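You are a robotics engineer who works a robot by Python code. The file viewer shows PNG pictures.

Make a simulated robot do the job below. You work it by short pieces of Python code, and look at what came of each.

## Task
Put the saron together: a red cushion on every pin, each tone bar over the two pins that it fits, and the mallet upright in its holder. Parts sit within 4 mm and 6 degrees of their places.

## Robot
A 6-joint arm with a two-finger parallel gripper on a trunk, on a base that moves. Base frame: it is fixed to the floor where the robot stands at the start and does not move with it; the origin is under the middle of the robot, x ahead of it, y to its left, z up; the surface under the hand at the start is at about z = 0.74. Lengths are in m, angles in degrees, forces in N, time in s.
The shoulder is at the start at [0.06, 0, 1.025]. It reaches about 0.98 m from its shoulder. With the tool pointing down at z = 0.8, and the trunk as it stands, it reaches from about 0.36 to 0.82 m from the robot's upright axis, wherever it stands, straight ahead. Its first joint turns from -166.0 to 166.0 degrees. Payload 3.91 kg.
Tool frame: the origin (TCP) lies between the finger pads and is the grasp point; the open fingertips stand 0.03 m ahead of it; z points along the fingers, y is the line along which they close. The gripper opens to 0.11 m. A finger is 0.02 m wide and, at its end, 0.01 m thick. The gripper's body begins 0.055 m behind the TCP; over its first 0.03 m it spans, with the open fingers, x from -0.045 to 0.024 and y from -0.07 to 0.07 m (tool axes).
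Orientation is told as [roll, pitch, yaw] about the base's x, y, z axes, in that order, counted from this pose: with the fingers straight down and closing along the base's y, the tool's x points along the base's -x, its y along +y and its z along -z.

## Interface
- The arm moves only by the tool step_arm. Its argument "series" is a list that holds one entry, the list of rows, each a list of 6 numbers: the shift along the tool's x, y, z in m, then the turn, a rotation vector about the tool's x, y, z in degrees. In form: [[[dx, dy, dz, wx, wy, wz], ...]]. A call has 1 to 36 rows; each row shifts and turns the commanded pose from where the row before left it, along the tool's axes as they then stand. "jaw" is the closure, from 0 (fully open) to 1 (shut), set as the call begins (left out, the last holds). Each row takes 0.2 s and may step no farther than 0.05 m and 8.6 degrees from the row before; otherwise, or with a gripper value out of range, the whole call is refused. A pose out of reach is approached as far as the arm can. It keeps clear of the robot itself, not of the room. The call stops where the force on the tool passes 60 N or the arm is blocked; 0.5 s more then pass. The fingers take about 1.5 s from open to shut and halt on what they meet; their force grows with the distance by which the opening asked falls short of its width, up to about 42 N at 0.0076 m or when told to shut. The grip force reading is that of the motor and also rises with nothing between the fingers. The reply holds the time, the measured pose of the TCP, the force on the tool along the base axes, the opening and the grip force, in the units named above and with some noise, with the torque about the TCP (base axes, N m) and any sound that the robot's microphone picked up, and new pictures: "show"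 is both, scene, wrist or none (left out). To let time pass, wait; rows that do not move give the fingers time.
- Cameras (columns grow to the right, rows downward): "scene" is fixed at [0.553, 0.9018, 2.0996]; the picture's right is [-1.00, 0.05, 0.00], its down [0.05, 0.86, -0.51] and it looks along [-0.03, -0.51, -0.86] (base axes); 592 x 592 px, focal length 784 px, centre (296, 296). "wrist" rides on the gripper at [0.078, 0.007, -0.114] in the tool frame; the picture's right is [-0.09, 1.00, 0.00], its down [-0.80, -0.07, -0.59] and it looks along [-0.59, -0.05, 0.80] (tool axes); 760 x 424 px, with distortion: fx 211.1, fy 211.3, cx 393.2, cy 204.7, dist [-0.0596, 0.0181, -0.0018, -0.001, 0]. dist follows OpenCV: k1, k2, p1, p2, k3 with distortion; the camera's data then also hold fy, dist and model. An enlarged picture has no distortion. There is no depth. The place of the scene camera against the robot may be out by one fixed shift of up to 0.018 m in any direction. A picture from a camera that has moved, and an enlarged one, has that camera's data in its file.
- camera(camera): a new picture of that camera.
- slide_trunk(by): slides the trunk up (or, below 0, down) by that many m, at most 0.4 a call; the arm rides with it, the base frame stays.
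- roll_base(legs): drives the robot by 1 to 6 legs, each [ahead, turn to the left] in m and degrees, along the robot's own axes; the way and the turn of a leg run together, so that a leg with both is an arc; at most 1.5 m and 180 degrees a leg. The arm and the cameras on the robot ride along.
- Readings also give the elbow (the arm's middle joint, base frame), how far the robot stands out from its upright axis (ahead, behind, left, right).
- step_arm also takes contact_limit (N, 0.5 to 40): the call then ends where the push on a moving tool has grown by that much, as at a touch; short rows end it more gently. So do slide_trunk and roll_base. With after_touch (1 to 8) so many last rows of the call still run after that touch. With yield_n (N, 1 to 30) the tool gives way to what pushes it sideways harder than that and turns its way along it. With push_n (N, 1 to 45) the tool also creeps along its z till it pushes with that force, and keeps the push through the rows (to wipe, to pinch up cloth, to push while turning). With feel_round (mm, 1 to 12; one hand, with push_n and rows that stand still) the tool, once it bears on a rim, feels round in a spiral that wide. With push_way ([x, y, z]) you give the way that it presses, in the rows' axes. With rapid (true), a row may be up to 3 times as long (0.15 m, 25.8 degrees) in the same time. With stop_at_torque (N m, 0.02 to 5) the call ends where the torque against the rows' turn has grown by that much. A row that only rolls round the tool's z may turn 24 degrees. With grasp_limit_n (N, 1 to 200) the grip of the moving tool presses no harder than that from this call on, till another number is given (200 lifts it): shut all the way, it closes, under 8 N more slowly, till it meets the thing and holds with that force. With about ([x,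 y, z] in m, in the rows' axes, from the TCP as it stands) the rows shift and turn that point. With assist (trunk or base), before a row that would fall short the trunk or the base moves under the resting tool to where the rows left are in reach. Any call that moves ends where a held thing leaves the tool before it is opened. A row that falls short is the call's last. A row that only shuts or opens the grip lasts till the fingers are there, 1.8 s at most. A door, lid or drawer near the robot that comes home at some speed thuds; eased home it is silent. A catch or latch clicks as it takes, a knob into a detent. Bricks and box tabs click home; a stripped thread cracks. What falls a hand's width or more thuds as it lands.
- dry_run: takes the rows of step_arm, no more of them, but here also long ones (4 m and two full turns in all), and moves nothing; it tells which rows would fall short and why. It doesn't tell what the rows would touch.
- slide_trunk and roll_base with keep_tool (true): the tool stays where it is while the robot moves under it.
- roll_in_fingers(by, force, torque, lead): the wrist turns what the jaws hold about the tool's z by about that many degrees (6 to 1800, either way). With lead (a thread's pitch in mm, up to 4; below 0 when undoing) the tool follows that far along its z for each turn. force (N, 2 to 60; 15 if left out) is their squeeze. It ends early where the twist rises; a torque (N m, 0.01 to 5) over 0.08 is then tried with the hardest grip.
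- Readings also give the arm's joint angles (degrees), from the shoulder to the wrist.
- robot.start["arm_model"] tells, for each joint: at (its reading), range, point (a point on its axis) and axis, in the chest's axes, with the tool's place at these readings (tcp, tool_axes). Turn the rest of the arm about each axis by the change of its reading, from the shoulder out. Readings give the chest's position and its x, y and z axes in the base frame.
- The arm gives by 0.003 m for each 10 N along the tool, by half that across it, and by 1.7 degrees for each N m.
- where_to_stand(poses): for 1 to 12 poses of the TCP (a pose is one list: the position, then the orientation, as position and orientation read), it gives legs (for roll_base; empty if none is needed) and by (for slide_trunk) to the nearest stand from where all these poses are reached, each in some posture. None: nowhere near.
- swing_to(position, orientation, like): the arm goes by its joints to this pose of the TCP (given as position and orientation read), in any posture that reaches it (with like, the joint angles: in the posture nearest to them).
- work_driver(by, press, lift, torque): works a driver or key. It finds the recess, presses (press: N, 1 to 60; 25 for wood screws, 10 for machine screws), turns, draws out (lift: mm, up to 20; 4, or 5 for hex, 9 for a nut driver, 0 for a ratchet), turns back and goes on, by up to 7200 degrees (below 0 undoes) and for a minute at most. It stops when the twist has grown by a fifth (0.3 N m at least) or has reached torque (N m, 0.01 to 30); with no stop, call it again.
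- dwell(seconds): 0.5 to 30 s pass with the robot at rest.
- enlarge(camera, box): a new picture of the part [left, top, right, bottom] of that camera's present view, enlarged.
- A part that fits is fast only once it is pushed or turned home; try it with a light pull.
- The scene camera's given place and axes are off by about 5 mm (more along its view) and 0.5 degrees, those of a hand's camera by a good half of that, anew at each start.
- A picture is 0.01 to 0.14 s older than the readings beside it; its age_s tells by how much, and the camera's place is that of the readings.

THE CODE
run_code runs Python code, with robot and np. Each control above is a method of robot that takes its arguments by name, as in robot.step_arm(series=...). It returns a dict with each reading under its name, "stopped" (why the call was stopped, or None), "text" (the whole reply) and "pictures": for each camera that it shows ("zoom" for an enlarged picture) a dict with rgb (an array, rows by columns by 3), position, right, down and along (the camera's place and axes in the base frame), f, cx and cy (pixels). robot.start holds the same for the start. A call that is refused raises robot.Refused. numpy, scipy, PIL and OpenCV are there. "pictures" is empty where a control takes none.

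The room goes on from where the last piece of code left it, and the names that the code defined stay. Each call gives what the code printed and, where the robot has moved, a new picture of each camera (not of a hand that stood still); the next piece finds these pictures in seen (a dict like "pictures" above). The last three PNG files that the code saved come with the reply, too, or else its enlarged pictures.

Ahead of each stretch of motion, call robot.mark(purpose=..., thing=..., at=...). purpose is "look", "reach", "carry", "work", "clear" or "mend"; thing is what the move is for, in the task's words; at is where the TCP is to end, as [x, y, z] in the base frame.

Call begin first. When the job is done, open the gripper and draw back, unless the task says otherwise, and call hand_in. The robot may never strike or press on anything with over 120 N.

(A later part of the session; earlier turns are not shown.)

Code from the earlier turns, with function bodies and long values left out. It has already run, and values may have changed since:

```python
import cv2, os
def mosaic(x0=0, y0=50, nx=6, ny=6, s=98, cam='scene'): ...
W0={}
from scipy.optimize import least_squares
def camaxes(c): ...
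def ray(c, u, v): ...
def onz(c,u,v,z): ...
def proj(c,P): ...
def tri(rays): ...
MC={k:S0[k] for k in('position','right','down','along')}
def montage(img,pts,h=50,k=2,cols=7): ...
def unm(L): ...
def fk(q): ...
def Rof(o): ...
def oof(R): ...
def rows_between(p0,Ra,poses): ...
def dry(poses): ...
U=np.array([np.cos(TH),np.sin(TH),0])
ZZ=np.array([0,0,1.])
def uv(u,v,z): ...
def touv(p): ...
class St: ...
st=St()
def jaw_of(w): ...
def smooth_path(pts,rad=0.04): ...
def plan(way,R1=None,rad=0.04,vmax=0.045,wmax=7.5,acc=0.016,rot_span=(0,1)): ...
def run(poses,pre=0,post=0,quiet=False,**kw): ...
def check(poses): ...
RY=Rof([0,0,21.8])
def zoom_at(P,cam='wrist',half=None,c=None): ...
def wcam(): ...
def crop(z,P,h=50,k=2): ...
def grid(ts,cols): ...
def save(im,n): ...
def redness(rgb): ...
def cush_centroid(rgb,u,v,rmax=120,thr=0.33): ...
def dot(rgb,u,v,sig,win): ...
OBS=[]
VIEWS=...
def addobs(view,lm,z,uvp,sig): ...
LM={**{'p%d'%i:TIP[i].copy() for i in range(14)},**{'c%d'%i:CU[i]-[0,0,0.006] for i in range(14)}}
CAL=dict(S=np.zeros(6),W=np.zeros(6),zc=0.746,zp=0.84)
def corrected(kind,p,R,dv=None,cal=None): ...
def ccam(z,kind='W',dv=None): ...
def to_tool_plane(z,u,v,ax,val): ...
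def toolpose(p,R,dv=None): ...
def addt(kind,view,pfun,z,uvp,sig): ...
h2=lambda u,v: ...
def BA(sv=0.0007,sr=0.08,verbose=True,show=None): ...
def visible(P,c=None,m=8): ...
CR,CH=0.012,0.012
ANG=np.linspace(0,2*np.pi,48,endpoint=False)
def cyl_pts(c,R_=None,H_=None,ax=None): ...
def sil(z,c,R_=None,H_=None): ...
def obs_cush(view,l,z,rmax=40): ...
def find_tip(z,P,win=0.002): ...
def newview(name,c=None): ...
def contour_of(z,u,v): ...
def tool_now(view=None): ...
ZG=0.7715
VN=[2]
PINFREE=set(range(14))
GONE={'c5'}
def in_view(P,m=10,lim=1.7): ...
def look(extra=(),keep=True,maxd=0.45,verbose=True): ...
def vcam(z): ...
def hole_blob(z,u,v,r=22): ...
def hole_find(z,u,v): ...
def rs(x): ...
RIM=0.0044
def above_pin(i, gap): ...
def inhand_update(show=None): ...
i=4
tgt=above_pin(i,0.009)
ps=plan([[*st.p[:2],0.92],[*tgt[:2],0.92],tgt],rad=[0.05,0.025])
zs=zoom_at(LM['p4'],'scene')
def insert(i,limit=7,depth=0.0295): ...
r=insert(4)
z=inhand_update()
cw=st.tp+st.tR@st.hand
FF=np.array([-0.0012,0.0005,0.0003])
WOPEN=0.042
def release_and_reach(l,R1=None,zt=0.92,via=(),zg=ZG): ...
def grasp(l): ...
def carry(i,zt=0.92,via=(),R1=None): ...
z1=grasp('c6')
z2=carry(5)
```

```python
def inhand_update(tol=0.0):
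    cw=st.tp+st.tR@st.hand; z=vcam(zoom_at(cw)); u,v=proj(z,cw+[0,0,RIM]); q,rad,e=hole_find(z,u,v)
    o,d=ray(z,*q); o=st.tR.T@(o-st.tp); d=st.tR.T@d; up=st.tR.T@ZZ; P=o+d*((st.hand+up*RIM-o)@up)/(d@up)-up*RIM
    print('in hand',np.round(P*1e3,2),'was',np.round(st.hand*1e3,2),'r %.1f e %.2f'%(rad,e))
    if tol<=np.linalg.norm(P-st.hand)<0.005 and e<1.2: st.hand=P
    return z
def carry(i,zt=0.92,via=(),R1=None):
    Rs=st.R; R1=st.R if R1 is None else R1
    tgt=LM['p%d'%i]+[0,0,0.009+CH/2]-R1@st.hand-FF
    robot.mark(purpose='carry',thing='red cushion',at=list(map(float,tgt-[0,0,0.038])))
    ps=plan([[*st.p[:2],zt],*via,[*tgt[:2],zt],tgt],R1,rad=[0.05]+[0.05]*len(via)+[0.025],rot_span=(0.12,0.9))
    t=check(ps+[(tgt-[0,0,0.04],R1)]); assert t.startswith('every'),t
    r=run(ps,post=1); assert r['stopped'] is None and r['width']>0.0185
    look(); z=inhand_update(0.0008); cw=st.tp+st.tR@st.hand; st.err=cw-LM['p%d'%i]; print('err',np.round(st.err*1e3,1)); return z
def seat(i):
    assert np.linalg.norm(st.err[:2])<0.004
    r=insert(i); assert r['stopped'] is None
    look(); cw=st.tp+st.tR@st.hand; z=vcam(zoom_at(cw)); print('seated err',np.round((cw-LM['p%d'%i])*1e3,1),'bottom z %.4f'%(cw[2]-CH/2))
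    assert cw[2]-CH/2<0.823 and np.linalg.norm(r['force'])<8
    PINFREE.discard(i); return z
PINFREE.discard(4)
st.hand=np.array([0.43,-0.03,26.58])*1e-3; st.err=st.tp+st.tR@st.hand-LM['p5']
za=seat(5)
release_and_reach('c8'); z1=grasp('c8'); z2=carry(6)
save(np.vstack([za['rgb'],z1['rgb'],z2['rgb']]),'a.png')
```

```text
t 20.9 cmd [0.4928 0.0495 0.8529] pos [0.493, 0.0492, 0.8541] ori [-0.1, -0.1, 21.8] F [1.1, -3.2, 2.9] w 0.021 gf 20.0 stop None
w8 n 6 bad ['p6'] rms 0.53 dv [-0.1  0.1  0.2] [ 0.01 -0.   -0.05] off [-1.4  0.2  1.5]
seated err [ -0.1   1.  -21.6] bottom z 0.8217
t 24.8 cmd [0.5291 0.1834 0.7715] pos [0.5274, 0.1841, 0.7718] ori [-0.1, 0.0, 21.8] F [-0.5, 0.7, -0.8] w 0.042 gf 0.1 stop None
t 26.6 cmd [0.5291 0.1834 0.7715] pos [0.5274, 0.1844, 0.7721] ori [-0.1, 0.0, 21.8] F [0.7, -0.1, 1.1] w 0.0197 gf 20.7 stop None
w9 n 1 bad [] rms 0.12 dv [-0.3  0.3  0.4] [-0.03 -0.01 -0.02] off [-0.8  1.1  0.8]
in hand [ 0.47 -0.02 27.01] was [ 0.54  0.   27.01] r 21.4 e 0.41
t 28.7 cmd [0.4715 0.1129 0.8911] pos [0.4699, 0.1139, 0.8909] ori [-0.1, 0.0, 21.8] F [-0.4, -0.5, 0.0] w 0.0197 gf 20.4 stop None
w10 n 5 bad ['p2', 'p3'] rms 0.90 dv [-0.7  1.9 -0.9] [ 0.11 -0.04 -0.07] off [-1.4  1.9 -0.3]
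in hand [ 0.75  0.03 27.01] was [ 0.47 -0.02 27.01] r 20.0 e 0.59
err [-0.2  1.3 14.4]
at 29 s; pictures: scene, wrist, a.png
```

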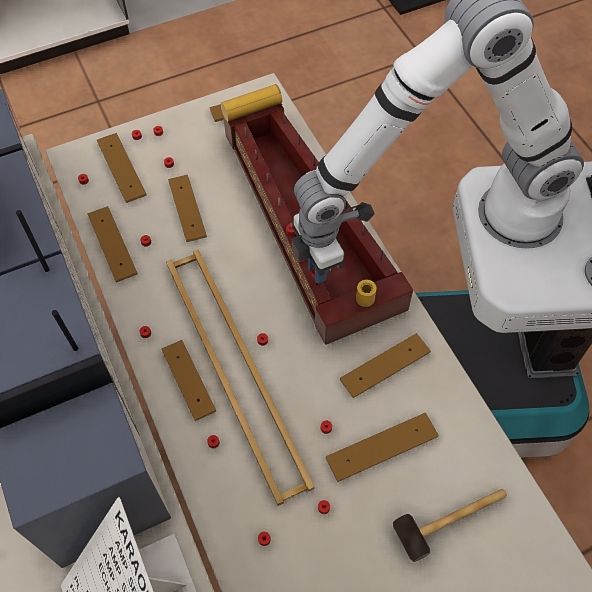

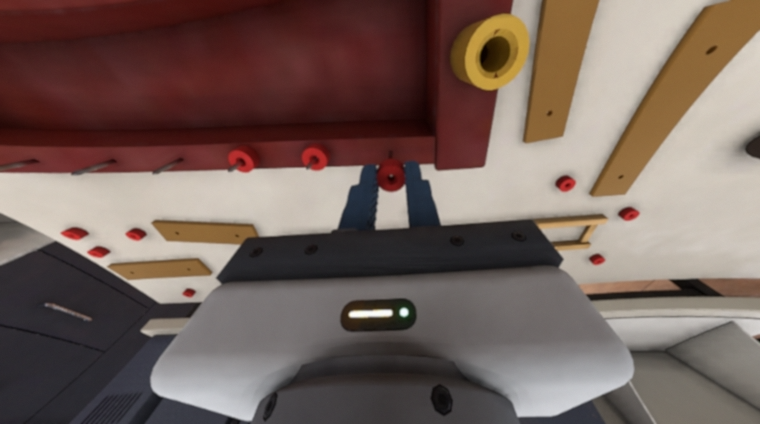

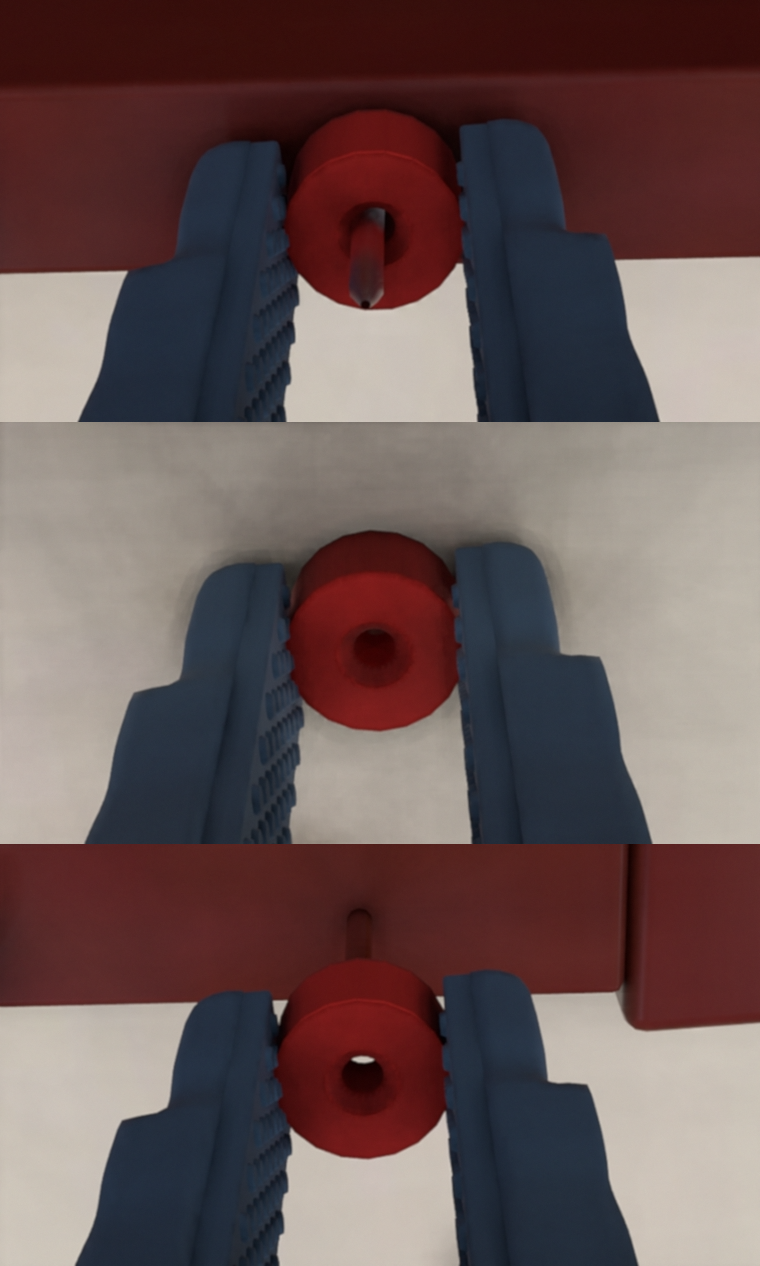

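```python
def solve_dv(w,ob,x0=None):
    def rs(dv):
        p,R=corrected('W',w['p'],w['R'],dv); out=[]
        for o in ob:
            q=R@(LM[o[1]]-p); out.append((q[:2]/q[2]-o[2:4])/np.hypot(o[4],0.00015/q[2]))
        return np.r_[np.ravel(out),dv[:3]/0.0008,dv[3:]/np.radians(0.08)]
    s=least_squares(rs,np.zeros(6) if x0 is None else x0,x_scale=0.001,loss='soft_l1',f_scale=1.0)
    s=least_squares(rs,s.x,x_scale=0.001,loss='cauchy',f_scale=2.0)
    return s.x,(np.abs(s.fun[:-6].reshape(-1,2)).max(1) if ob else np.zeros(0))
def find_tip(z,P,win=0.002,dv=None):
    cz=ccam(z,dv=dv); u,v=proj(cz,P); d=camaxes(cz)[2]@(P-cz['position']); s=z['f']/d
    return dot(z['rgb'],u,v,max(1.5,0.0006*s*0.75),int(win*s)+1)
HIDE=set()
def look(maxd=0.45,verbose=True,redo=False):
    wcam()
    if redo:
        name=st.view; OBS[:]=[o for o in OBS if o[0]!=name]
    else: VN[0]+=1; name='w%d'%VN[0]
    newview(name); zs={}; w=VIEWS[name]
    for l in LM:
        if l in GONE or l in HIDE or l[0] not in 'pc' or not in_view(LM[l]) or np.linalg.norm(LM[l]-st.wc['position'])>maxd: continue
        zs[l]=zoom_at(LM[l])
    n0=len(OBS)
    for l,z in zs.items():
        if l[0]=='c': obs_cush(name,l,z)
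    n1=len(OBS); dv=None
    for win in (0.0035,0.0015):
        del OBS[n1:]
        for l,z in zs.items():
            if l[0]=='p': addobs(name,l,z,find_tip(z,LM[l],win,dv),1.0)
        dv,e=solve_dv(w,OBS[n0:],dv)
    ob=OBS[n0:]; w['dv']=dv
    bad=[o for o,x in zip(ob,e) if x>3]
    for o in bad: OBS.remove(o)
    st.view=name; st.zs=zs; st.tp,st.tR=tool_now(name); st.off=st.tp-st.p; st.nok=len(ob)-len(bad)
    if verbose: print(name,'n',len(ob),'bad',[o[1] for o in bad],'rms %.2f'%(np.sqrt(np.mean(e[e<=3]**2)) if len(ob)>len(bad) else -1),'dv',np.round(dv[:3]*1e3,1),np.round(np.degrees(dv[3:]),2),'off',np.round(st.off*1e3,1))
    return name
def overlay_pin(z,i):
    im=z['rgb'].copy(); P=LM['p%d'%i]
    ring=np.c_[np.cos(ANG[::3]),np.sin(ANG[::3]),0*ANG[::3]]*0.002+P-[0,0,0.0301]
    for p in np.vstack([proj(z,ring),proj(z,P)]): im[int(round(p[1])),int(round(p[0]))]=(255,255,0)
    return im
look(redo=True); z=inhand_update(0.0008); st.err=st.tp+st.tR@st.hand-LM['p6']; print(st.err*1e3)
save(cv2.resize(overlay_pin(z,6)[20:330,230:530],None,fx=3,fy=3),'b.png')
save(grid([crop(vcam(st.zs[l]),LM[l],60,1) for l in st.zs],7),'a.png')
```

```text
w10 n 5 bad [] rms 0.40 dv [-0.4  1.4 -1.4] [ 0.02 -0.04 -0.13] off [-1.1  1.6 -0.8]
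in hand [ 0.71  0.02 27.01] was [ 0.47 -0.02 27.01] r 19.8 e 0.64
[ 0.0689  1.0923 13.8897]
at 29 s; pictures: b.png, a.png
```

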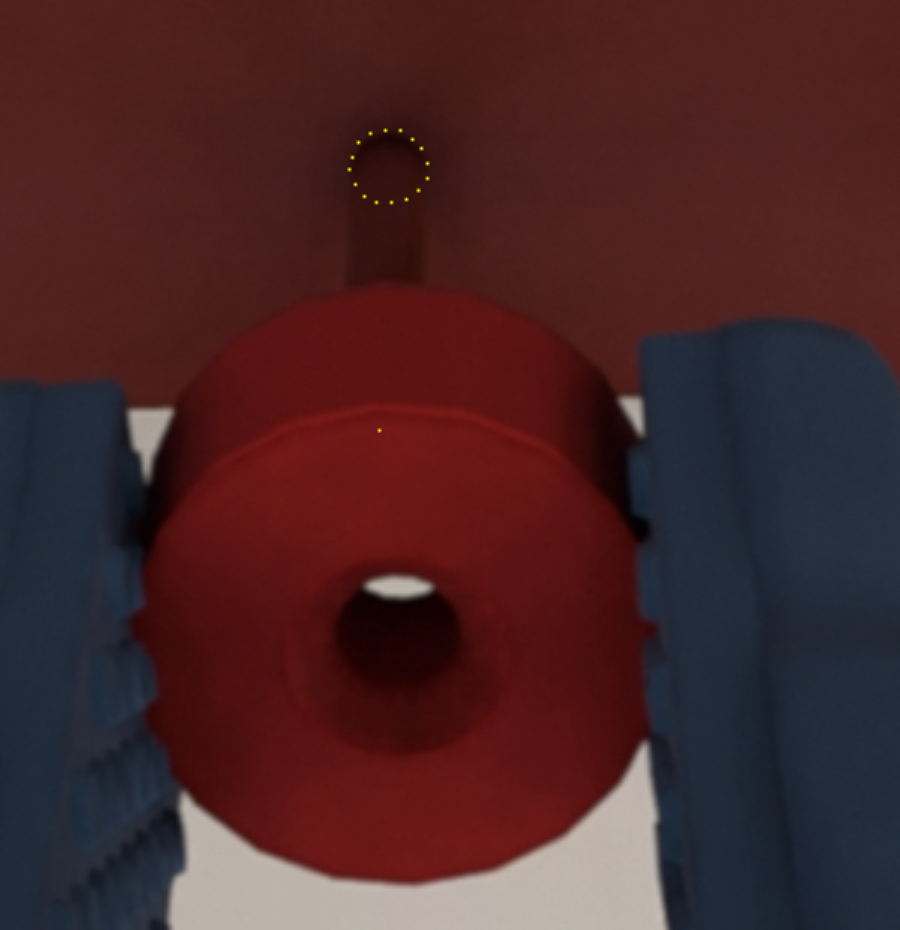

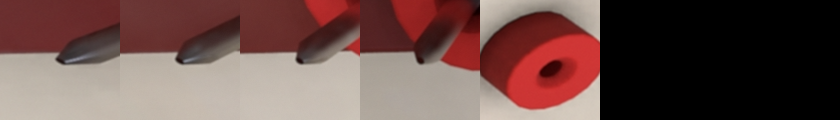

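```python
FF=np.array([-0.0012,0.0007,0.0003])
def insert(i,limit=8,depth=0.0297,k=0.5):
    off=FF+k*(st.off-FF)
    cw=st.p+off+st.tR@st.hand; P=LM['p%d'%i]; d=P-cw; gap=-d[2]-CH/2
    p1=st.p+[d[0],d[1],-min(0.004,gap*0.45)]; p2=st.p+[d[0],d[1],-gap-depth]
    n=int(np.ceil((p1[2]-p2[2])/0.0048))
    poses=[(p1,st.R)]+[(p1+(p2-p1)*(j+1)/n,st.R) for j in range(n)]
    return run(poses,contact_limit=limit)
def cell(z): return z['rgb'][40:380,210:550]
za=seat(6)
release_and_reach('c9'); z1=grasp('c9'); z2=carry(3); o2=overlay_pin(z2,3); assert st.nok>=2
zb=seat(3)
save(np.hstack([cell(za),cell(z1),o2[40:380,210:550],cell(zb)]),'a.png')
```

```text
t 30.9 cmd [0.4715 0.1122 0.8529] pos [0.4708, 0.1143, 0.8525] ori [-0.1, 0.0, 21.8] F [1.1, -0.3, 0.3] w 0.0197 gf 20.3 stop None
w11 n 4 bad [] rms 0.24 dv [1.3 0.3 0.4] [-0.03  0.02 -0.02] off [-0.5  1.1 -0.8]
seated err [  0.7  -0.1 -24.3] bottom z 0.8191
t 34.4 cmd [0.5823 0.1873 0.7715] pos [0.584, 0.1877, 0.7707] ori [-0.1, 0.0, 21.7] F [1.0, -0.3, -0.5] w 0.0418 gf 0.0 stop None
t 36.2 cmd [0.5823 0.1873 0.7715] pos [0.5842, 0.1878, 0.7706] ori [-0.1, 0.1, 21.7] F [-1.0, -0.3, -0.2] w 0.0213 gf 20.5 stop None
w12 n 0 bad [] rms -1.00 dv [0. 0. 0.] [0. 0. 0.] off [ 1.   1.3 -1.4]
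in hand [ 1.65  0.1  24.76] was [ 2.16  0.   24.76] r 22.1 e 0.41
t 39.2 cmd [ 0.5365 -0.0813  0.8888] pos [0.5356, -0.0813, 0.8901] ori [-0.1, 0.0, 21.7] F [-0.3, -0.5, 0.2] w 0.0213 gf 20.5 stop None
w13 n 7 bad [] rms 0.74 dv [ 0.7 -0.4  0.7] [-0.04  0.09 -0.05] off [-1.2  0.2  2.1]
in hand [ 2.03  0.12 24.76] was [ 1.65  0.1  24.76] r 20.2 e 0.64
err [-0.  -0.5 16.8]
t 41.4 cmd [ 0.5365 -0.0811  0.8492] pos [0.5351, -0.0806, 0.8504] ori [-0.1, 0.0, 21.7] F [-0.2, -1.1, 3.1] w 0.0213 gf 19.9 stop None
w14 n 6 bad ['p0'] rms 0.55 dv [-0.4 -0.3 -1.5] [ 0.04 -0.01  0.03] off [-1.8  0.8  1. ]
seated err [ -0.6   0.3 -23.9] bottom z 0.8194
at 41 s; pictures: scene, wrist, a.png
```

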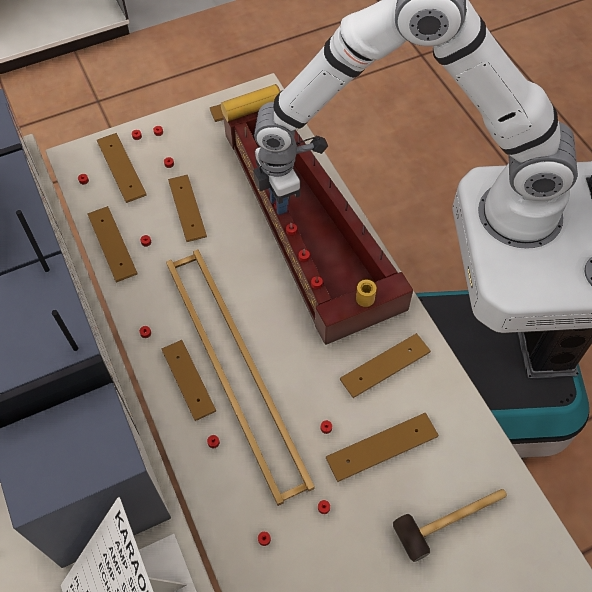

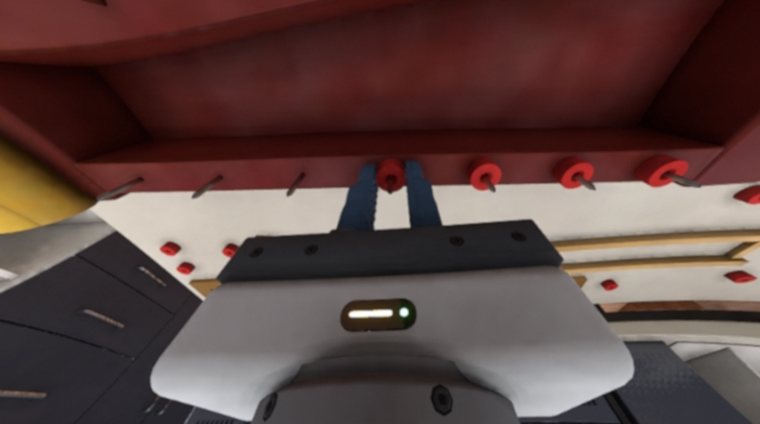

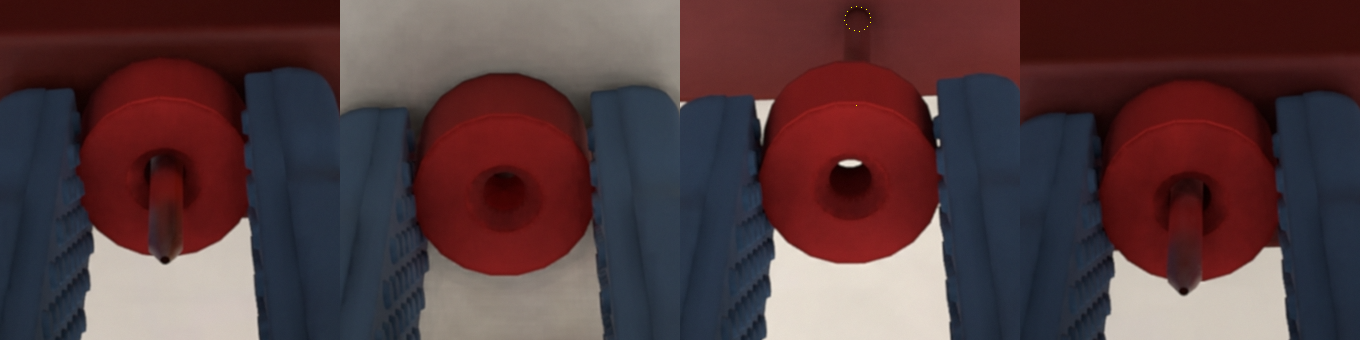

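```python
BA(show=2)
SC=ccam(MC,'S')
print('holder',tri([ray(SC,1550+651,1100+627),ray(ccam(W0['c'],dv=VIEWS['w0']['dv']),381,106)]))
release_and_reach('c7'); z1=grasp('c7'); z2=carry(11); o2=overlay_pin(z2,11)
save(np.hstack([z1['rgb'][:,210:550],o2[:,210:550]]),'a.png')
save(grid([crop(vcam(st.zs[l]),LM[l],60,1) for l in st.zs],7),'b.png')
```

```text
S [  2.7665  -0.9844 -13.6949] [-0.4719  0.1447 -0.2698] W [1.4914 1.0651 1.2958] [-0.1611  0.1538 -0.0909] 
 sdW [0.2009 0.3701 0.6988] [0.0727 0.0683 0.0865] zc 0.7456 +- 0.0008 zp 0.8495 +- 0.0007 g [ 9.4426  0.826  30.0047 10.405 ]
tool res [[0.1, -0.4], [0.0, -0.4], [-0.3, 0.3], [0.6, 0.6], [0.1, 0.5], [-0.6, -0.7], [-0.2, -0.3]]
w13 7 rms 0.22 [] (array([ 0.7, -0.4,  0.8]), array([-0.01,  0.05, -0.02]))
w14 5 rms 0.44 [] (array([-0.4, -0.4, -1.5]), array([ 0.05, -0.02,  0.02]))
holder (array([0.3794, 0.1506, 0.8595]), [np.float64(0.0003166675918659604), np.float64(0.00031666759186583984)])
t 45.9 cmd [0.813  0.1565 0.7718] pos [0.8118, 0.1572, 0.7727] ori [-0.1, 0.0, 21.7] F [0.4, -0.4, -0.1] w 0.0421 gf 0.2 stop None
t 47.7 cmd [0.813  0.1565 0.7718] pos [0.8122, 0.1575, 0.7727] ori [-0.1, 0.1, 21.7] F [-0.8, 0.3, 1.1] w 0.0202 gf 19.9 stop None
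w15 n 0 bad [] rms -1.00 dv [0. 0. 0.] [0. 0. 0.] off [-0.9  0.3  0.3]
in hand [ 0.8   0.11 26.53] was [ 0.04  0.   26.52] r 25.5 e 0.74
t 51.6 cmd [ 0.3992 -0.0625  0.8907] pos [0.3992, -0.0612, 0.8907] ori [-0.1, 0.1, 21.7] F [-0.3, 0.1, -1.2] w 0.0202 gf 20.5 stop None
w16 n 6 bad ['p8'] rms 1.42 dv [ 0.4 -0.2 -0.3] [0.06 0.03 0.02] off [ 0.2  0.9 -0.1]
in hand [ 0.57  0.08 26.53] was [ 0.8   0.11 26.53] r 19.7 e 0.62
err [ 1.3  0.1 14.6]
at 52 s; pictures: scene, wrist, a.png, b.png
```

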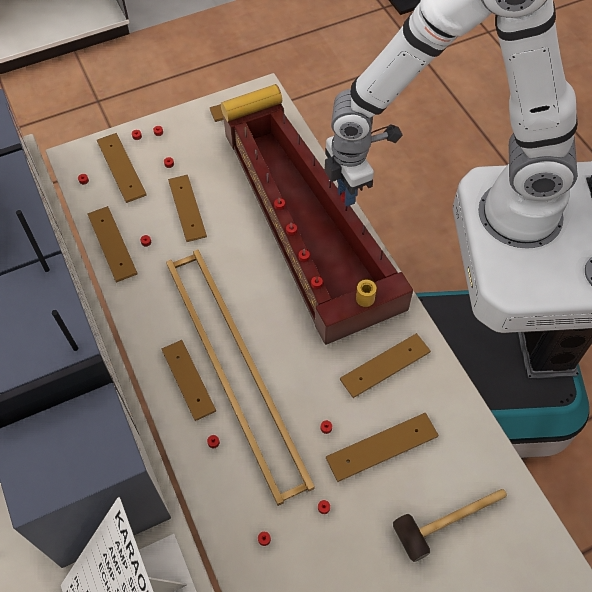

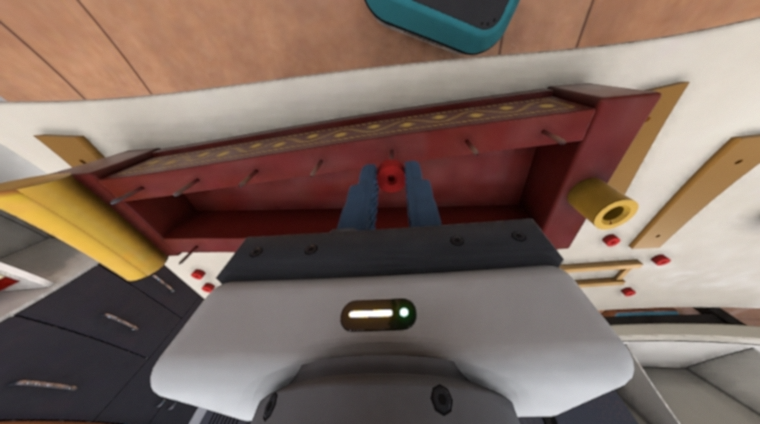

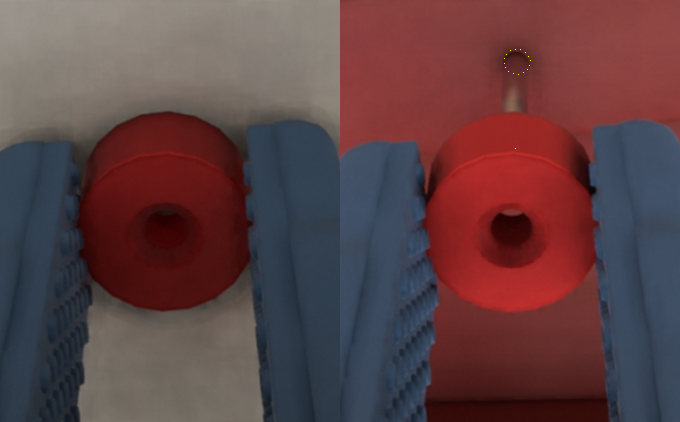

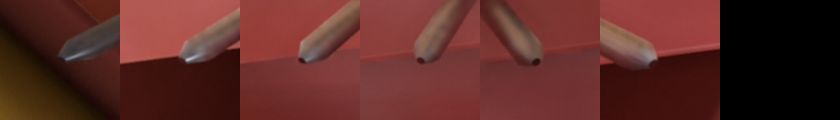

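```python
za=seat(11)
def cycle(l,i,**kw):
    release_and_reach(l,**kw); z1=grasp(l); z2=carry(i); o2=overlay_pin(z2,i); save(o2,'o.png'); assert st.nok>=2
    zb=seat(i); return np.hstack([z1['rgb'][:,210:550],o2[:,210:550],zb['rgb'][:,210:550]])
im=cycle('c10',10)
save(np.hstack([za['rgb'][:,210:550],im]),'a.png')
```

```text
t 53.9 cmd [ 0.3985 -0.0625  0.8522] pos [0.3982, -0.0615, 0.853] ori [0.0, 0.1, 21.7] F [0.0, -0.3, -1.1] w 0.0202 gf 19.9 stop None
w17 n 3 bad [] rms 0.33 dv [-0.5 -0.3  0.2] [ 0.01 -0.   -0.04] off [-1.5  1.2  0.5]
seated err [ -1.1   0.4 -23.3] bottom z 0.8201
t 58.5 cmd [0.4712 0.3761 0.7718] pos [0.4695, 0.3771, 0.7725] ori [-0.1, 0.1, 21.7] F [-0.6, -0.5, 0.0] w 0.0422 gf 0.0 stop None
t 60.5 cmd [0.4712 0.3761 0.7718] pos [0.47, 0.3772, 0.7726] ori [0.0, 0.3, 21.8] F [0.1, -0.6, 0.5] w 0.0205 gf 20.8 stop None
w18 n 0 bad [] rms -1.00 dv [0. 0. 0.] [0. 0. 0.] off [-0.5  0.1  0.2]
in hand [ 0.44  0.08 26.38] was [ 0.34  0.   26.38] r 21.9 e 0.43
t 64.7 cmd [ 0.4275 -0.1244  0.8905] pos [0.427, -0.1237, 0.8913] ori [0.0, 0.2, 21.8] F [-0.9, 0.2, -0.1] w 0.0205 gf 20.6 stop None
w19 n 6 bad ['p13'] rms 0.92 dv [ 0.4  1.5 -0.7] [0.04 0.03 0.06] off [-2.   1.8  0.3]
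in hand [ 0.68  0.07 26.38] was [ 0.44  0.08 26.38] r 20.3 e 0.54
err [-0.8  1.1 15. ]
t 66.8 cmd [ 0.428  -0.1249  0.8518] pos [0.4266, -0.1233, 0.8529] ori [0.0, 0.2, 21.8] F [0.0, 0.2, 0.1] w 0.0205 gf 20.5 stop None
w20 n 4 bad [] rms 0.37 dv [-0.5  0.  -0.3] [ 0.02 -0.    0.02] off [-2.2  1.6  0.2]
seated err [ -0.6   0.4 -23.8] bottom z 0.8197
at 67 s; pictures: scene, wrist, o.png, a.png
```

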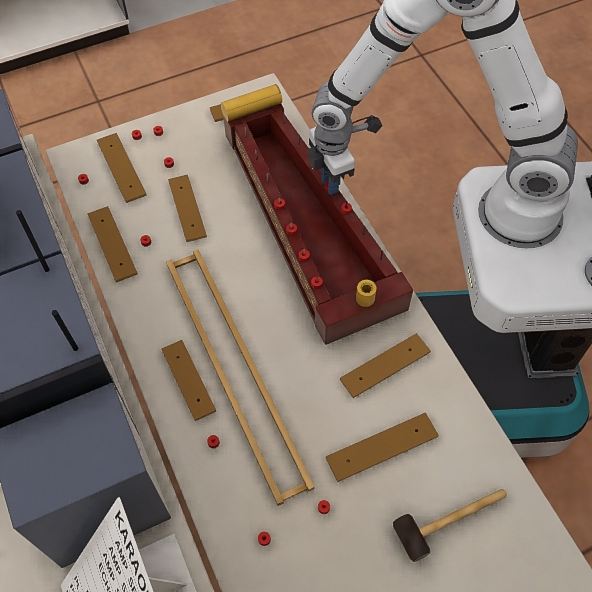

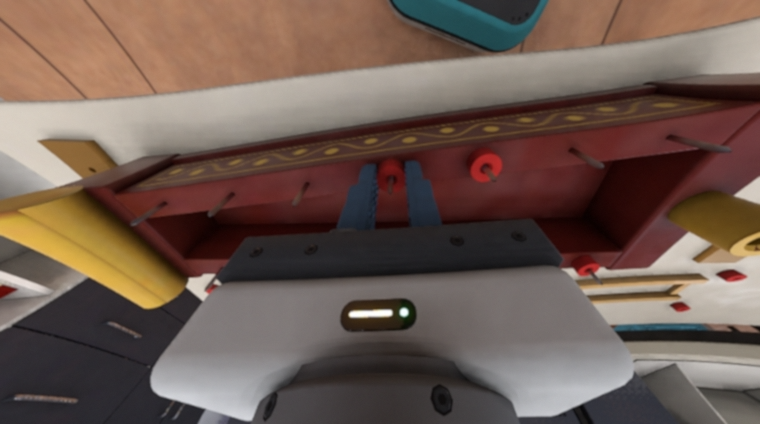

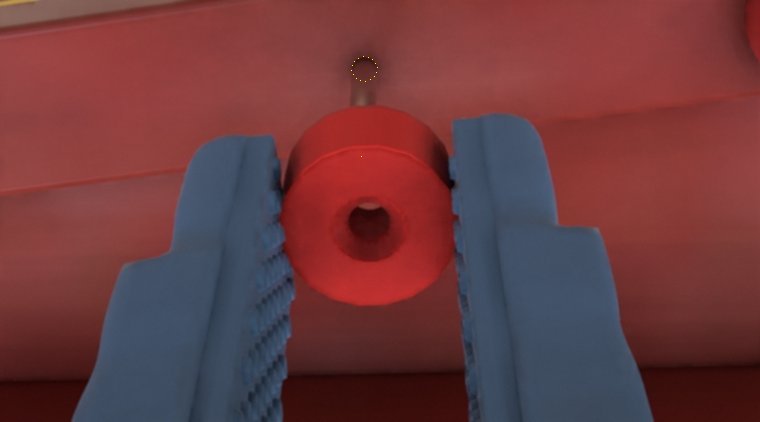

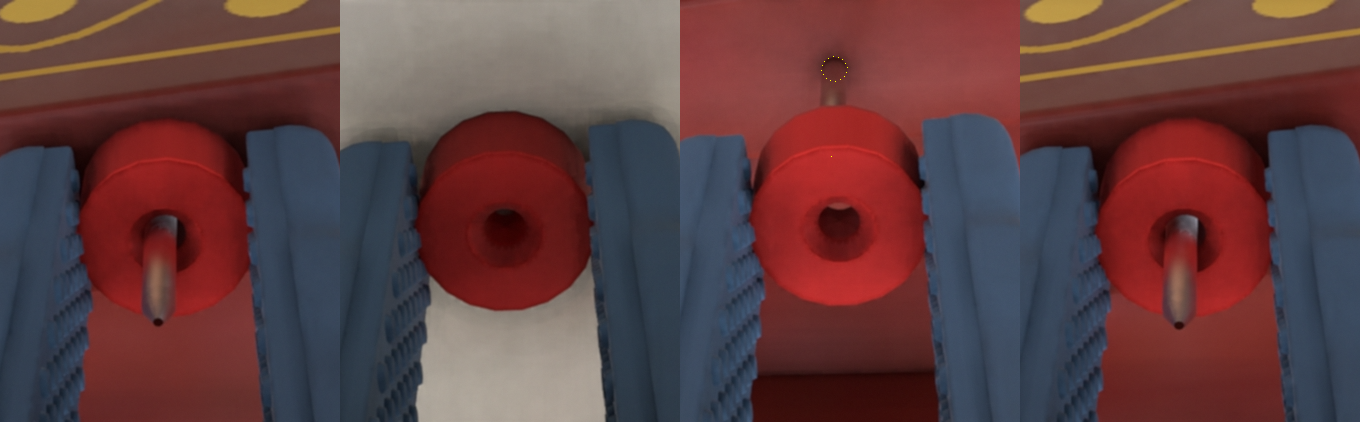

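```python
FF=np.array([-0.0013,0.001,0.0003])
im1=cycle('c12',9)
im2=cycle('c11',8)
save(np.vstack([im1,im2]),'a.png')
```

```text
t 72.6 cmd [0.4869 0.5235 0.7718] pos [0.4852, 0.5242, 0.774] ori [0.0, 0.2, 21.8] F [-0.3, -0.4, -0.3] w 0.0414 gf 0.0 stop None
t 74.2 cmd [0.4869 0.5235 0.7718] pos [0.4849, 0.5238, 0.7739] ori [0.1, 0.2, 21.8] F [-1.5, 0.2, 0.9] w 0.0205 gf 19.5 stop None
w21 n 0 bad [] rms -1.00 dv [0. 0. 0.] [0. 0. 0.] off [-1.5  0.4  2.6]
in hand [-0.61 -0.04 28.75] was [-0.43  0.   28.75] r 22.4 e 0.56
t 79.3 cmd [ 0.4553 -0.1868  0.8929] pos [0.4554, -0.1871, 0.8936] ori [0.0, 0.3, 21.8] F [-0.1, -0.2, 0.5] w 0.0204 gf 19.9 stop None
w22 n 5 bad ['p8', 'p12'] rms 2.03 dv [0.  1.2 0.2] [-0.    0.01  0.01] off [-1.4  0.2 -0.7]
in hand [-0.31  0.02 28.75] was [-0.61 -0.04 28.75] r 19.8 e 0.64
err [-0.2 -0.8 14. ]
t 81.6 cmd [ 0.4554 -0.1864  0.8547] pos [0.4533, -0.1859, 0.8568] ori [-0.2, 0.0, 21.9] F [2.7, 0.1, 1.1] w 0.0204 gf 19.9 stop None
w23 n 5 bad [] rms 0.29 dv [-0.5  0.1 -0.1] [-0.01 -0.02  0.02] off [-1.8  0.7  0.9]
seated err [ -0.2   0.2 -22.6] bottom z 0.8209
t 87.2 cmd [0.6797 0.3919 0.7718] pos [0.6772, 0.3916, 0.7739] ori [-0.2, 0.0, 21.9] F [-0.5, 0.2, 0.1] w 0.0425 gf 0.0 stop None
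t 89.6 cmd [0.6797 0.3919 0.7718] pos [0.6775, 0.392, 0.7742] ori [-0.2, 0.1, 21.9] F [-0.2, 0.0, 0.0] w 0.0202 gf 20.6 stop None
w24 n 1 bad [] rms 0.05 dv [ 0.4 -0.1 -0.2] [0.01 0.01 0.01] off [-2.2  0.1  2.8]
in hand [-1.8  -0.04 28.95] was [-1.21  0.   28.95] r 22.1 e 0.69
t 94.2 cmd [ 0.4828 -0.249   0.8931] pos [0.4812, -0.248, 0.8952] ori [-0.2, 0.1, 22.0] F [0.8, -0.2, -0.2] w 0.0202 gf 20.0 stop None
w25 n 4 bad [] rms 0.87 dv [-0.3  0.7 -0.2] [-0.05 -0.02 -0.25] off [-1.8  1.9  1.4]
in hand [-1.49 -0.03 28.95] was [-1.8  -0.04 28.95] r 19.4 e 0.65
err [-0.6  0.9 16.1]
t 96.0 cmd [ 0.4832 -0.2495  0.8539] pos [0.4815, -0.2493, 0.878] ori [0.1, -0.4, 21.8] F [2.0, 2.4, -1.8] w 0.0201 gf 19.7 stop stopped in row 6: the force on the tool changed by as much as was asked; the commanded pose now lies on the row's line, as far along as the tool got
time: 96.0
position: [0.4815, -0.2493, 0.878]
orientation: [0.1, -0.4, 21.8]
force: [2.0, 2.4, -1.8]
ft_torque: [0.07, -0.04, -0.01]
width: 0.0201
grasp_force: 19.7
joint angles: [30.7, 29.9, 0.0, 112.3, 0.6, 37.5, -53.1]
elbow: [0.2612, -0.1196, 1.3538]
joints allow a turn about the tool's z of: [220.0, -120.0]
trunk travel left (down, up): [-0.45, 0.16]
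robot x, y, heading: [0.0009, -0.0023, -0.0]
stands out: [0.54, 0.26, 0.263, 0.31]
chest position: [0.0003, 0.0, 1.0239]
chest axes: [[1.0, 0.0001, -0.0005], [-0.0001, 1.0, -0.0001], [0.0005, 0.0001, 1.0]]
stopped in row 6: the force on the tool changed by as much as was asked; the commanded pose now lies on the row's line, as far along as the tool got
Traceback (most recent call last):
  File "code27", line 4, in <module>
    im2=cycle('c11',8)
  File "code26", line 5, in cycle
    zb=seat(i); return np.hstack([z1['rgb'][:,210:550],o2[:,210:550],zb['rgb'][:,210:550]])
  File "code22", line 18, in seat
    r=insert(i); assert r['stopped'] is None
                        ^^^^^^^^^^^^^^^^^^^^
AssertionError
at 96 s; pictures: scene, wrist, o.png
```

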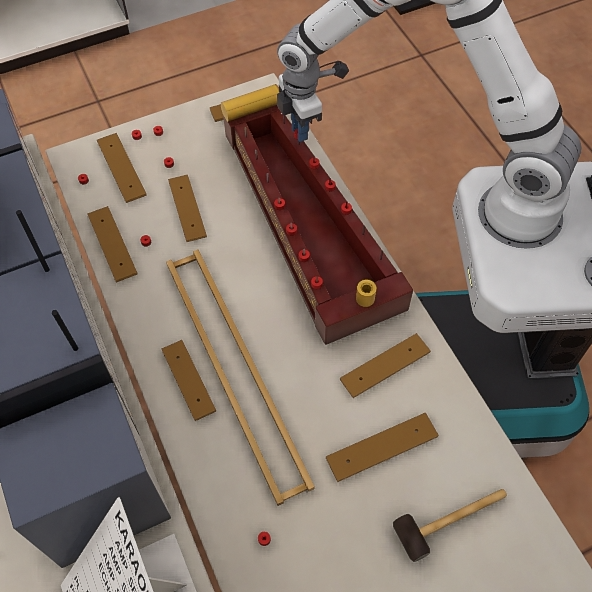

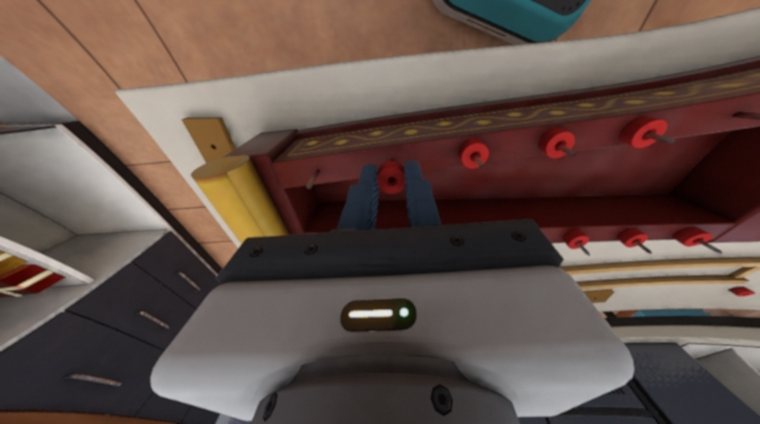

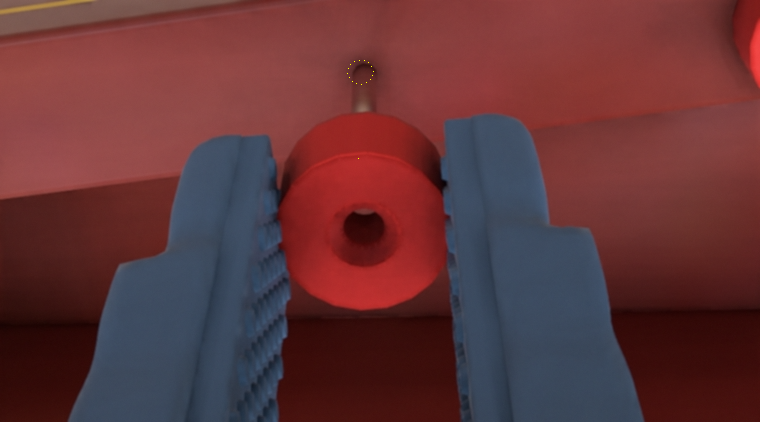

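```python
prev=[(l,vcam(st.zs[l])) for l in st.zs]; pv=st.view
def marked(z,l,view):
    im=z['rgb'].copy()
    for o in OBS:
        if o[0]==view and o[1]==l: cv2.circle(im,(int(round(o[2]*z['f']+z['cx']-.5)),int(round(o[3]*z['f']+z['cy']-.5))),1,(0,255,0),-1)
    zz=dict(z);zz['rgb']=im; return crop(zz,LM[l],40,2)
A=[marked(z,l,pv) for l,z in prev]
st.p[2]=0.8775
look(); cw=st.tp+st.tR@st.hand; print((cw-LM['p8'])*1e3); z=inhand_update(1)
save(grid(A+[marked(vcam(st.zs[l]),l,st.view) for l in st.zs],5),'a.png'); save(cv2.resize(overlay_pin(z,8)[20:350,230:530],None,fx=3,fy=3),'b.png')
```

```text
w26 n 4 bad ['p7'] rms 1.84 dv [ 0.3  0.3 -2.6] [-0.06 -0.02 -0.11] off [-1.8  2.  -0.5]
[ 0.0674  0.6918 -1.3714]
in hand [-1.76 -0.04 28.95] was [-1.8  -0.04 28.95] r 19.5 e 0.60
at 96 s; pictures: a.png, b.png
```

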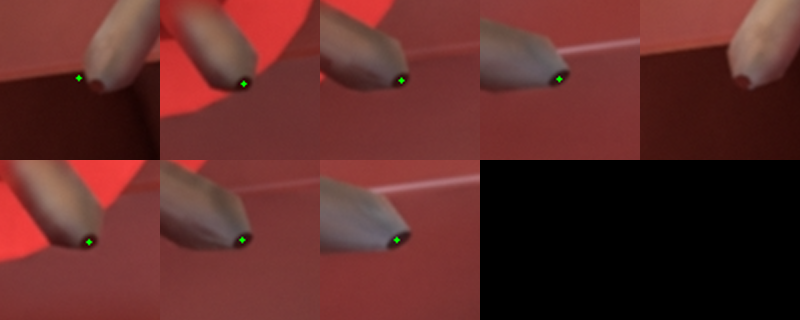

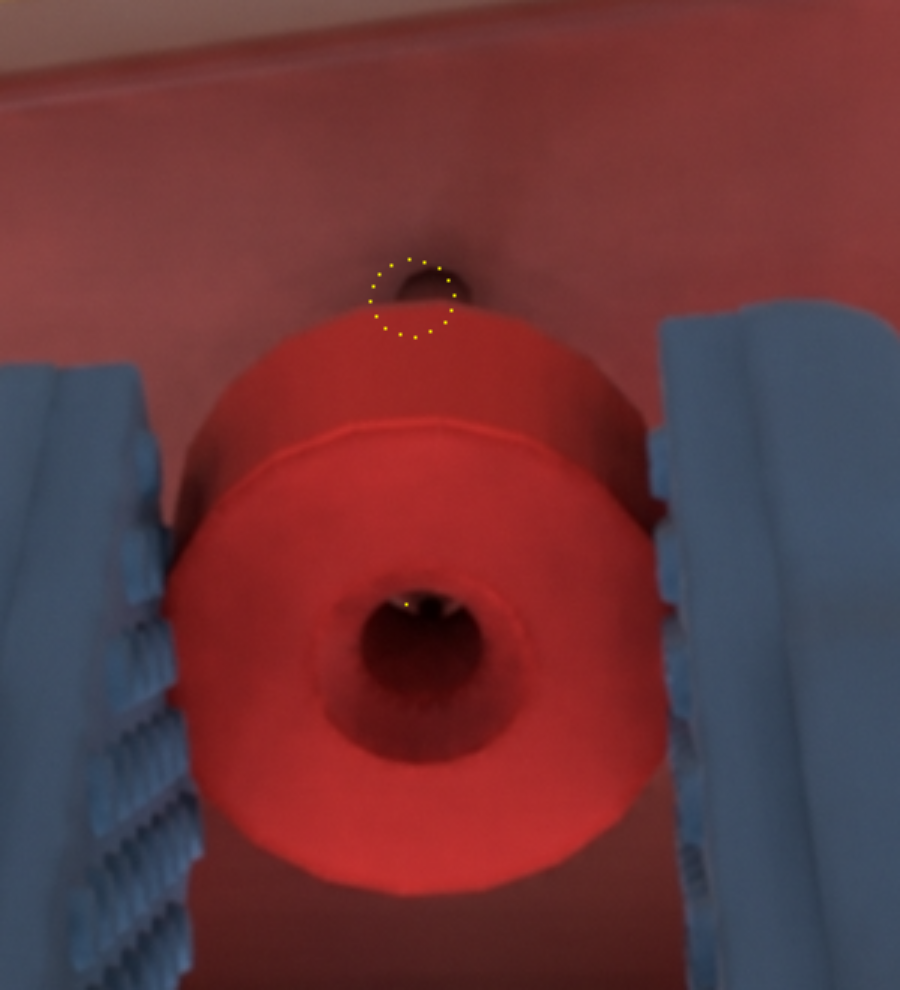

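```python
robot.mark(purpose='carry',thing='red cushion',at=[0.4825,-0.248,0.855])
p1=st.p+[0.0006,0.0009,-0.002]; p2=p1.copy(); p2[2]=0.8543
r=run([(p1,st.R)]+[(p1+(p2-p1)*(j+1)/5,st.R) for j in range(5)],contact_limit=10)
look(); cw=st.tp+st.tR@st.hand; z=vcam(zoom_at(cw)); print((cw-LM['p8'])*1e3,cw[2]-0.006)
save(z['rgb'],'a.png')
save(grid([marked(vcam(st.zs[l]),l,st.view) for l in st.zs],5),'b.png')
```

```text
t 97.7 cmd [ 0.4838 -0.2486  0.8543] pos [0.4814, -0.2484, 0.8565] ori [0.1, -0.1, 21.7] F [3.5, 0.1, 0.5] w 0.02 gf 18.7 stop None
w27 n 4 bad [] rms 1.10 dv [-0.1  0.9 -0.5] [-0.07 -0.03 -0.27] off [-2.1  1.6  0. ]
[  0.1155   1.2501 -24.0899] 0.8193779342591668
at 98 s; pictures: scene, wrist, a.png, b.png
```

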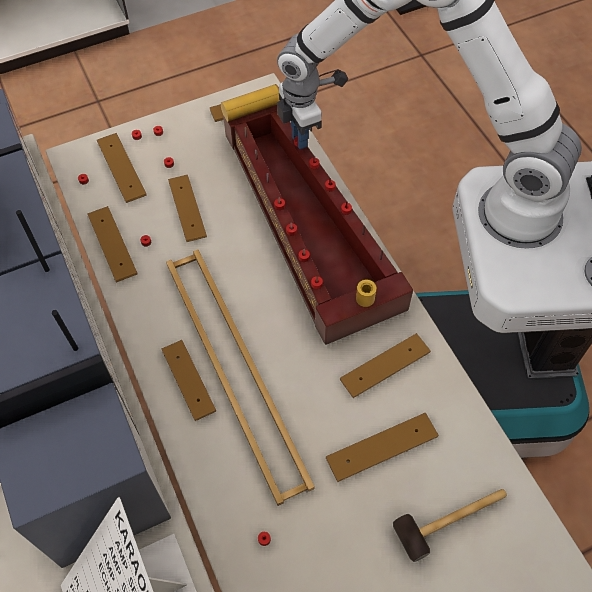

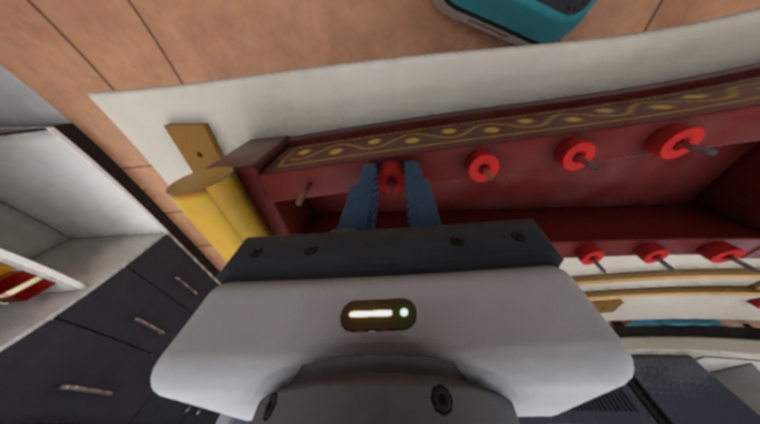

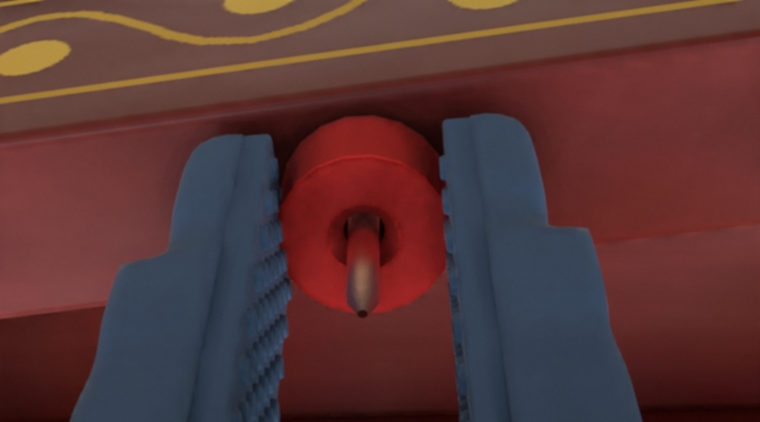

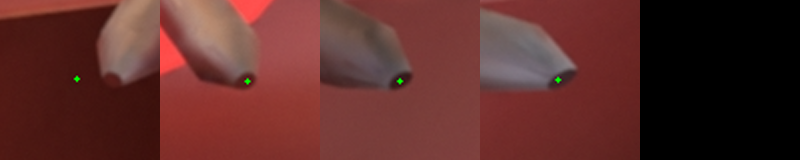

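```python
def tip_template(z,P,win,dv):
    cz=ccam(z,dv=dv); u,v=proj(cz,P); d=camaxes(cz)[2]@(P-cz['position']); s=z['f']/d
    h=int(0.0048*s); W=int(win*s)+1; K=4
    ring=np.c_[np.cos(ANG),np.sin(ANG),0*ANG]
    body=np.vstack([ring*0.00058,ring*0.002-[0,0,0.0028],ring*0.002-[0,0,0.015]])+P
    u0,v0=int(round(u)),int(round(v))
    T=np.zeros(((2*h+1)*K,)*2,np.uint8); tf=lambda p:np.round(((p-[u0-h,v0-h])+0.5)*K-0.5).astype(np.int32)
    cv2.fillConvexPoly(T,cv2.convexHull(tf(proj(cz,body))),255); cv2.fillConvexPoly(T,cv2.convexHull(tf(proj(cz,ring*0.00058+P))),0)
    T=cv2.GaussianBlur(cv2.resize(T,(2*h+1,)*2,interpolation=cv2.INTER_AREA).astype(np.float32),(0,0),1.2)
    f=z['rgb'].astype(np.float32); G=np.clip(((f[...,1]+f[...,2])/2+1)/(f[...,0]+4),0.45,0.72)
    w=cv2.getRectSubPix(G,(2*(h+W)+1,)*2,(float(u0),float(v0)))
    m=cv2.matchTemplate(w,T,cv2.TM_CCOEFF_NORMED); j,i=np.unravel_index(m.argmax(),m.shape)
    dx=dy=0
    if 0<i<2*W and 0<j<2*W:
        dx=(m[j,i-1]-m[j,i+1])/(2*(m[j,i-1]-2*m[j,i]+m[j,i+1])); dy=(m[j-1,i]-m[j+1,i])/(2*(m[j-1,i]-2*m[j,i]+m[j+1,i]))
    return np.array([u+i-W+dx,v+j-W+dy]),m.max(),s
def find_tip_old(z,P,win=0.002,dv=None):
    cz=ccam(z,dv=dv); u,v=proj(cz,P); d=camaxes(cz)[2]@(P-cz['position']); s=z['f']/d
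    return dot(z['rgb'],u,v,max(1.5,0.0006*s*0.75),int(win*s)+1)
def find_tip(z,P,win=0.002,dv=None):
    if P@U>0.41: return find_tip_old(z,P,win,dv)
    q,sc,s=tip_template(z,P,win,dv); q2=dot(z['rgb'],*q,max(1.5,0.0006*s*0.75),4)
    return q2 if np.linalg.norm(q2-q)<2.5 else q
for l,z in list(st.zs.items())+[('p8',zoom_at(LM['p8']))]:
    q,sc,s=tip_template(z,LM[l],0.0035,None); print(l,q,sc,find_tip_old(z,LM[l],0.0035)-q)
def look(maxd=0.45,verbose=True,redo=False,also=()):
    wcam()
    if redo:
        name=st.view; OBS[:]=[o for o in OBS if o[0]!=name]
    else: VN[0]+=1; name='w%d'%VN[0]
    newview(name); zs={}; w=VIEWS[name]
    for l in LM:
        if l not in also and (l in GONE or l in HIDE or l[0] not in 'pc' or not in_view(LM[l]) or np.linalg.norm(LM[l]-st.wc['position'])>maxd): continue
        zs[l]=zoom_at(LM[l])
    n0=len(OBS)
    for l,z in zs.items():
        if l[0]=='c': obs_cush(name,l,z)
    n1=len(OBS); dv=None
    for win in (0.0035,0.0018):
        del OBS[n1:]
        for l,z in zs.items():
            if l[0]=='p': addobs(name,l,z,find_tip(z,LM[l],win,dv),1.0)
        dv,e=solve_dv(w,OBS[n0:],dv)
    ob=OBS[n0:]; w['dv']=dv
    bad=[o for o,x in zip(ob,e) if x>3]
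    for o in bad: OBS.remove(o)
    st.view=name; st.zs=zs; st.tp,st.tR=tool_now(name); st.off=st.tp-st.p; st.nok=len(ob)-len(bad)
    if verbose: print(name,'n',len(ob),'bad',[o[1] for o in bad],'rms %.2f'%(np.sqrt(np.mean(e[e<=3]**2)) if len(ob)>len(bad) else -1),'dv',np.round(dv[:3]*1e3,1),np.round(np.degrees(dv[3:]),2),'off',np.round(st.off*1e3,1))
    return name
OBS[:]=[o for o in OBS if not (o[0] in('w16','w19','w22','w25','w26'))]
for k in ('w16','w19','w22','w25','w26'): VIEWS.pop(k)
look(redo=True,also=['p8'])
for k in [k for k in VIEWS if not any(o[0]==k for o in OBS)]: VIEWS.pop(k)
BA(show=6)
save(grid([marked(vcam(st.zs[l]),l,st.view) for l in st.zs],5),'b.png')
for i in range(14): print(i,touv(LM['p%d'%i]))
st.tp,st.tR=tool_now(st.view); print((st.tp+st.tR@st.hand-LM['p8'])*1e3, (st.tp-st.p)*1e3, oof(st.tR))
```

```text
p7 [379.4363 211.2963] 0.8975493 [ -8.0371 -29.2963]
p9 [369.0942 212.1886] 0.8322189 [-3.4258  4.0238]
p10 [377.5868 209.7115] 0.9347227 [-0.3629 -0.1049]
p11 [513.2965 212.5883] 0.94353956 [-2.8748 -0.3915]
p8 [375.4208 209.1055] 0.7848894 [-1.2077  2.0343]
w27 n 5 bad [] rms 1.24 dv [-0.5  0.1  0.4] [ 0.05  0.02 -0.12] off [-2.4  0.4  1. ]
S [  3.8241  -1.061  -13.3246] [-0.4696  0.1825 -0.2213] W [1.4215 1.0303 1.3324] [-0.1511  0.1188 -0.0329] 
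 sdW [0.1695 0.3659 0.6802] [0.0705 0.0479 0.0581] zc 0.7457 +- 0.0008 zp 0.8494 +- 0.0007 g [ 9.4418  0.8187 30.0046 10.4207]
tool res [[0.1, -0.6], [-0.0, -0.5], [-0.2, 0.4], [0.6, 0.6], [0.1, 0.4], [-0.6, -0.7], [-0.2, -0.3]]
w14 5 rms 0.44 [] (array([-0.3, -0.3, -1.5]), array([ 0.04, -0.02,  0.02]))
w17 3 rms 0.30 [] (array([-0.3, -0.4,  0.2]), array([-0.  , -0.01, -0.04]))
w20 4 rms 0.40 [] (array([-0.3,  0. , -0.4]), array([ 0.01, -0.01,  0.05]))
w23 5 rms 0.21 [] (array([-0.2,  0.1, -0.2]), array([-0.03, -0.02,  0.03]))
w24 1 rms 0.01 [] (array([ 0.1, -0.1, -0.1]), array([0.01, 0.  , 0.01]))
w27 5 rms 1.19 [] (array([-0.2,  0.2,  0.4]), array([ 0.07,  0.04, -0.13]))
0 [ 0.4529 -0.4775  0.8495]
1 [ 0.457  -0.4095  0.8495]
2 [ 0.4612 -0.3415  0.8495]
3 [ 0.4654 -0.2736  0.8495]
4 [ 0.4696 -0.2057  0.8494]
5 [ 0.4738 -0.1378  0.8494]
6 [ 0.4781 -0.0699  0.8495]
7 [ 0.361  -0.4773  0.8494]
8 [ 0.3571 -0.4092  0.8495]
9 [ 0.3533 -0.3412  0.8494]
10 [ 0.3497 -0.2733  0.8494]
11 [ 0.3459 -0.2052  0.8494]
12 [ 0.3421 -0.1373  0.8494]
13 [ 0.3383 -0.0693  0.8495]
[ -0.1596   0.0069 -23.0902] [-2.0874  0.5034  1.029 ] [ 0.1831 -0.1572 21.748 ]
at 98 s; pictures: b.png
```

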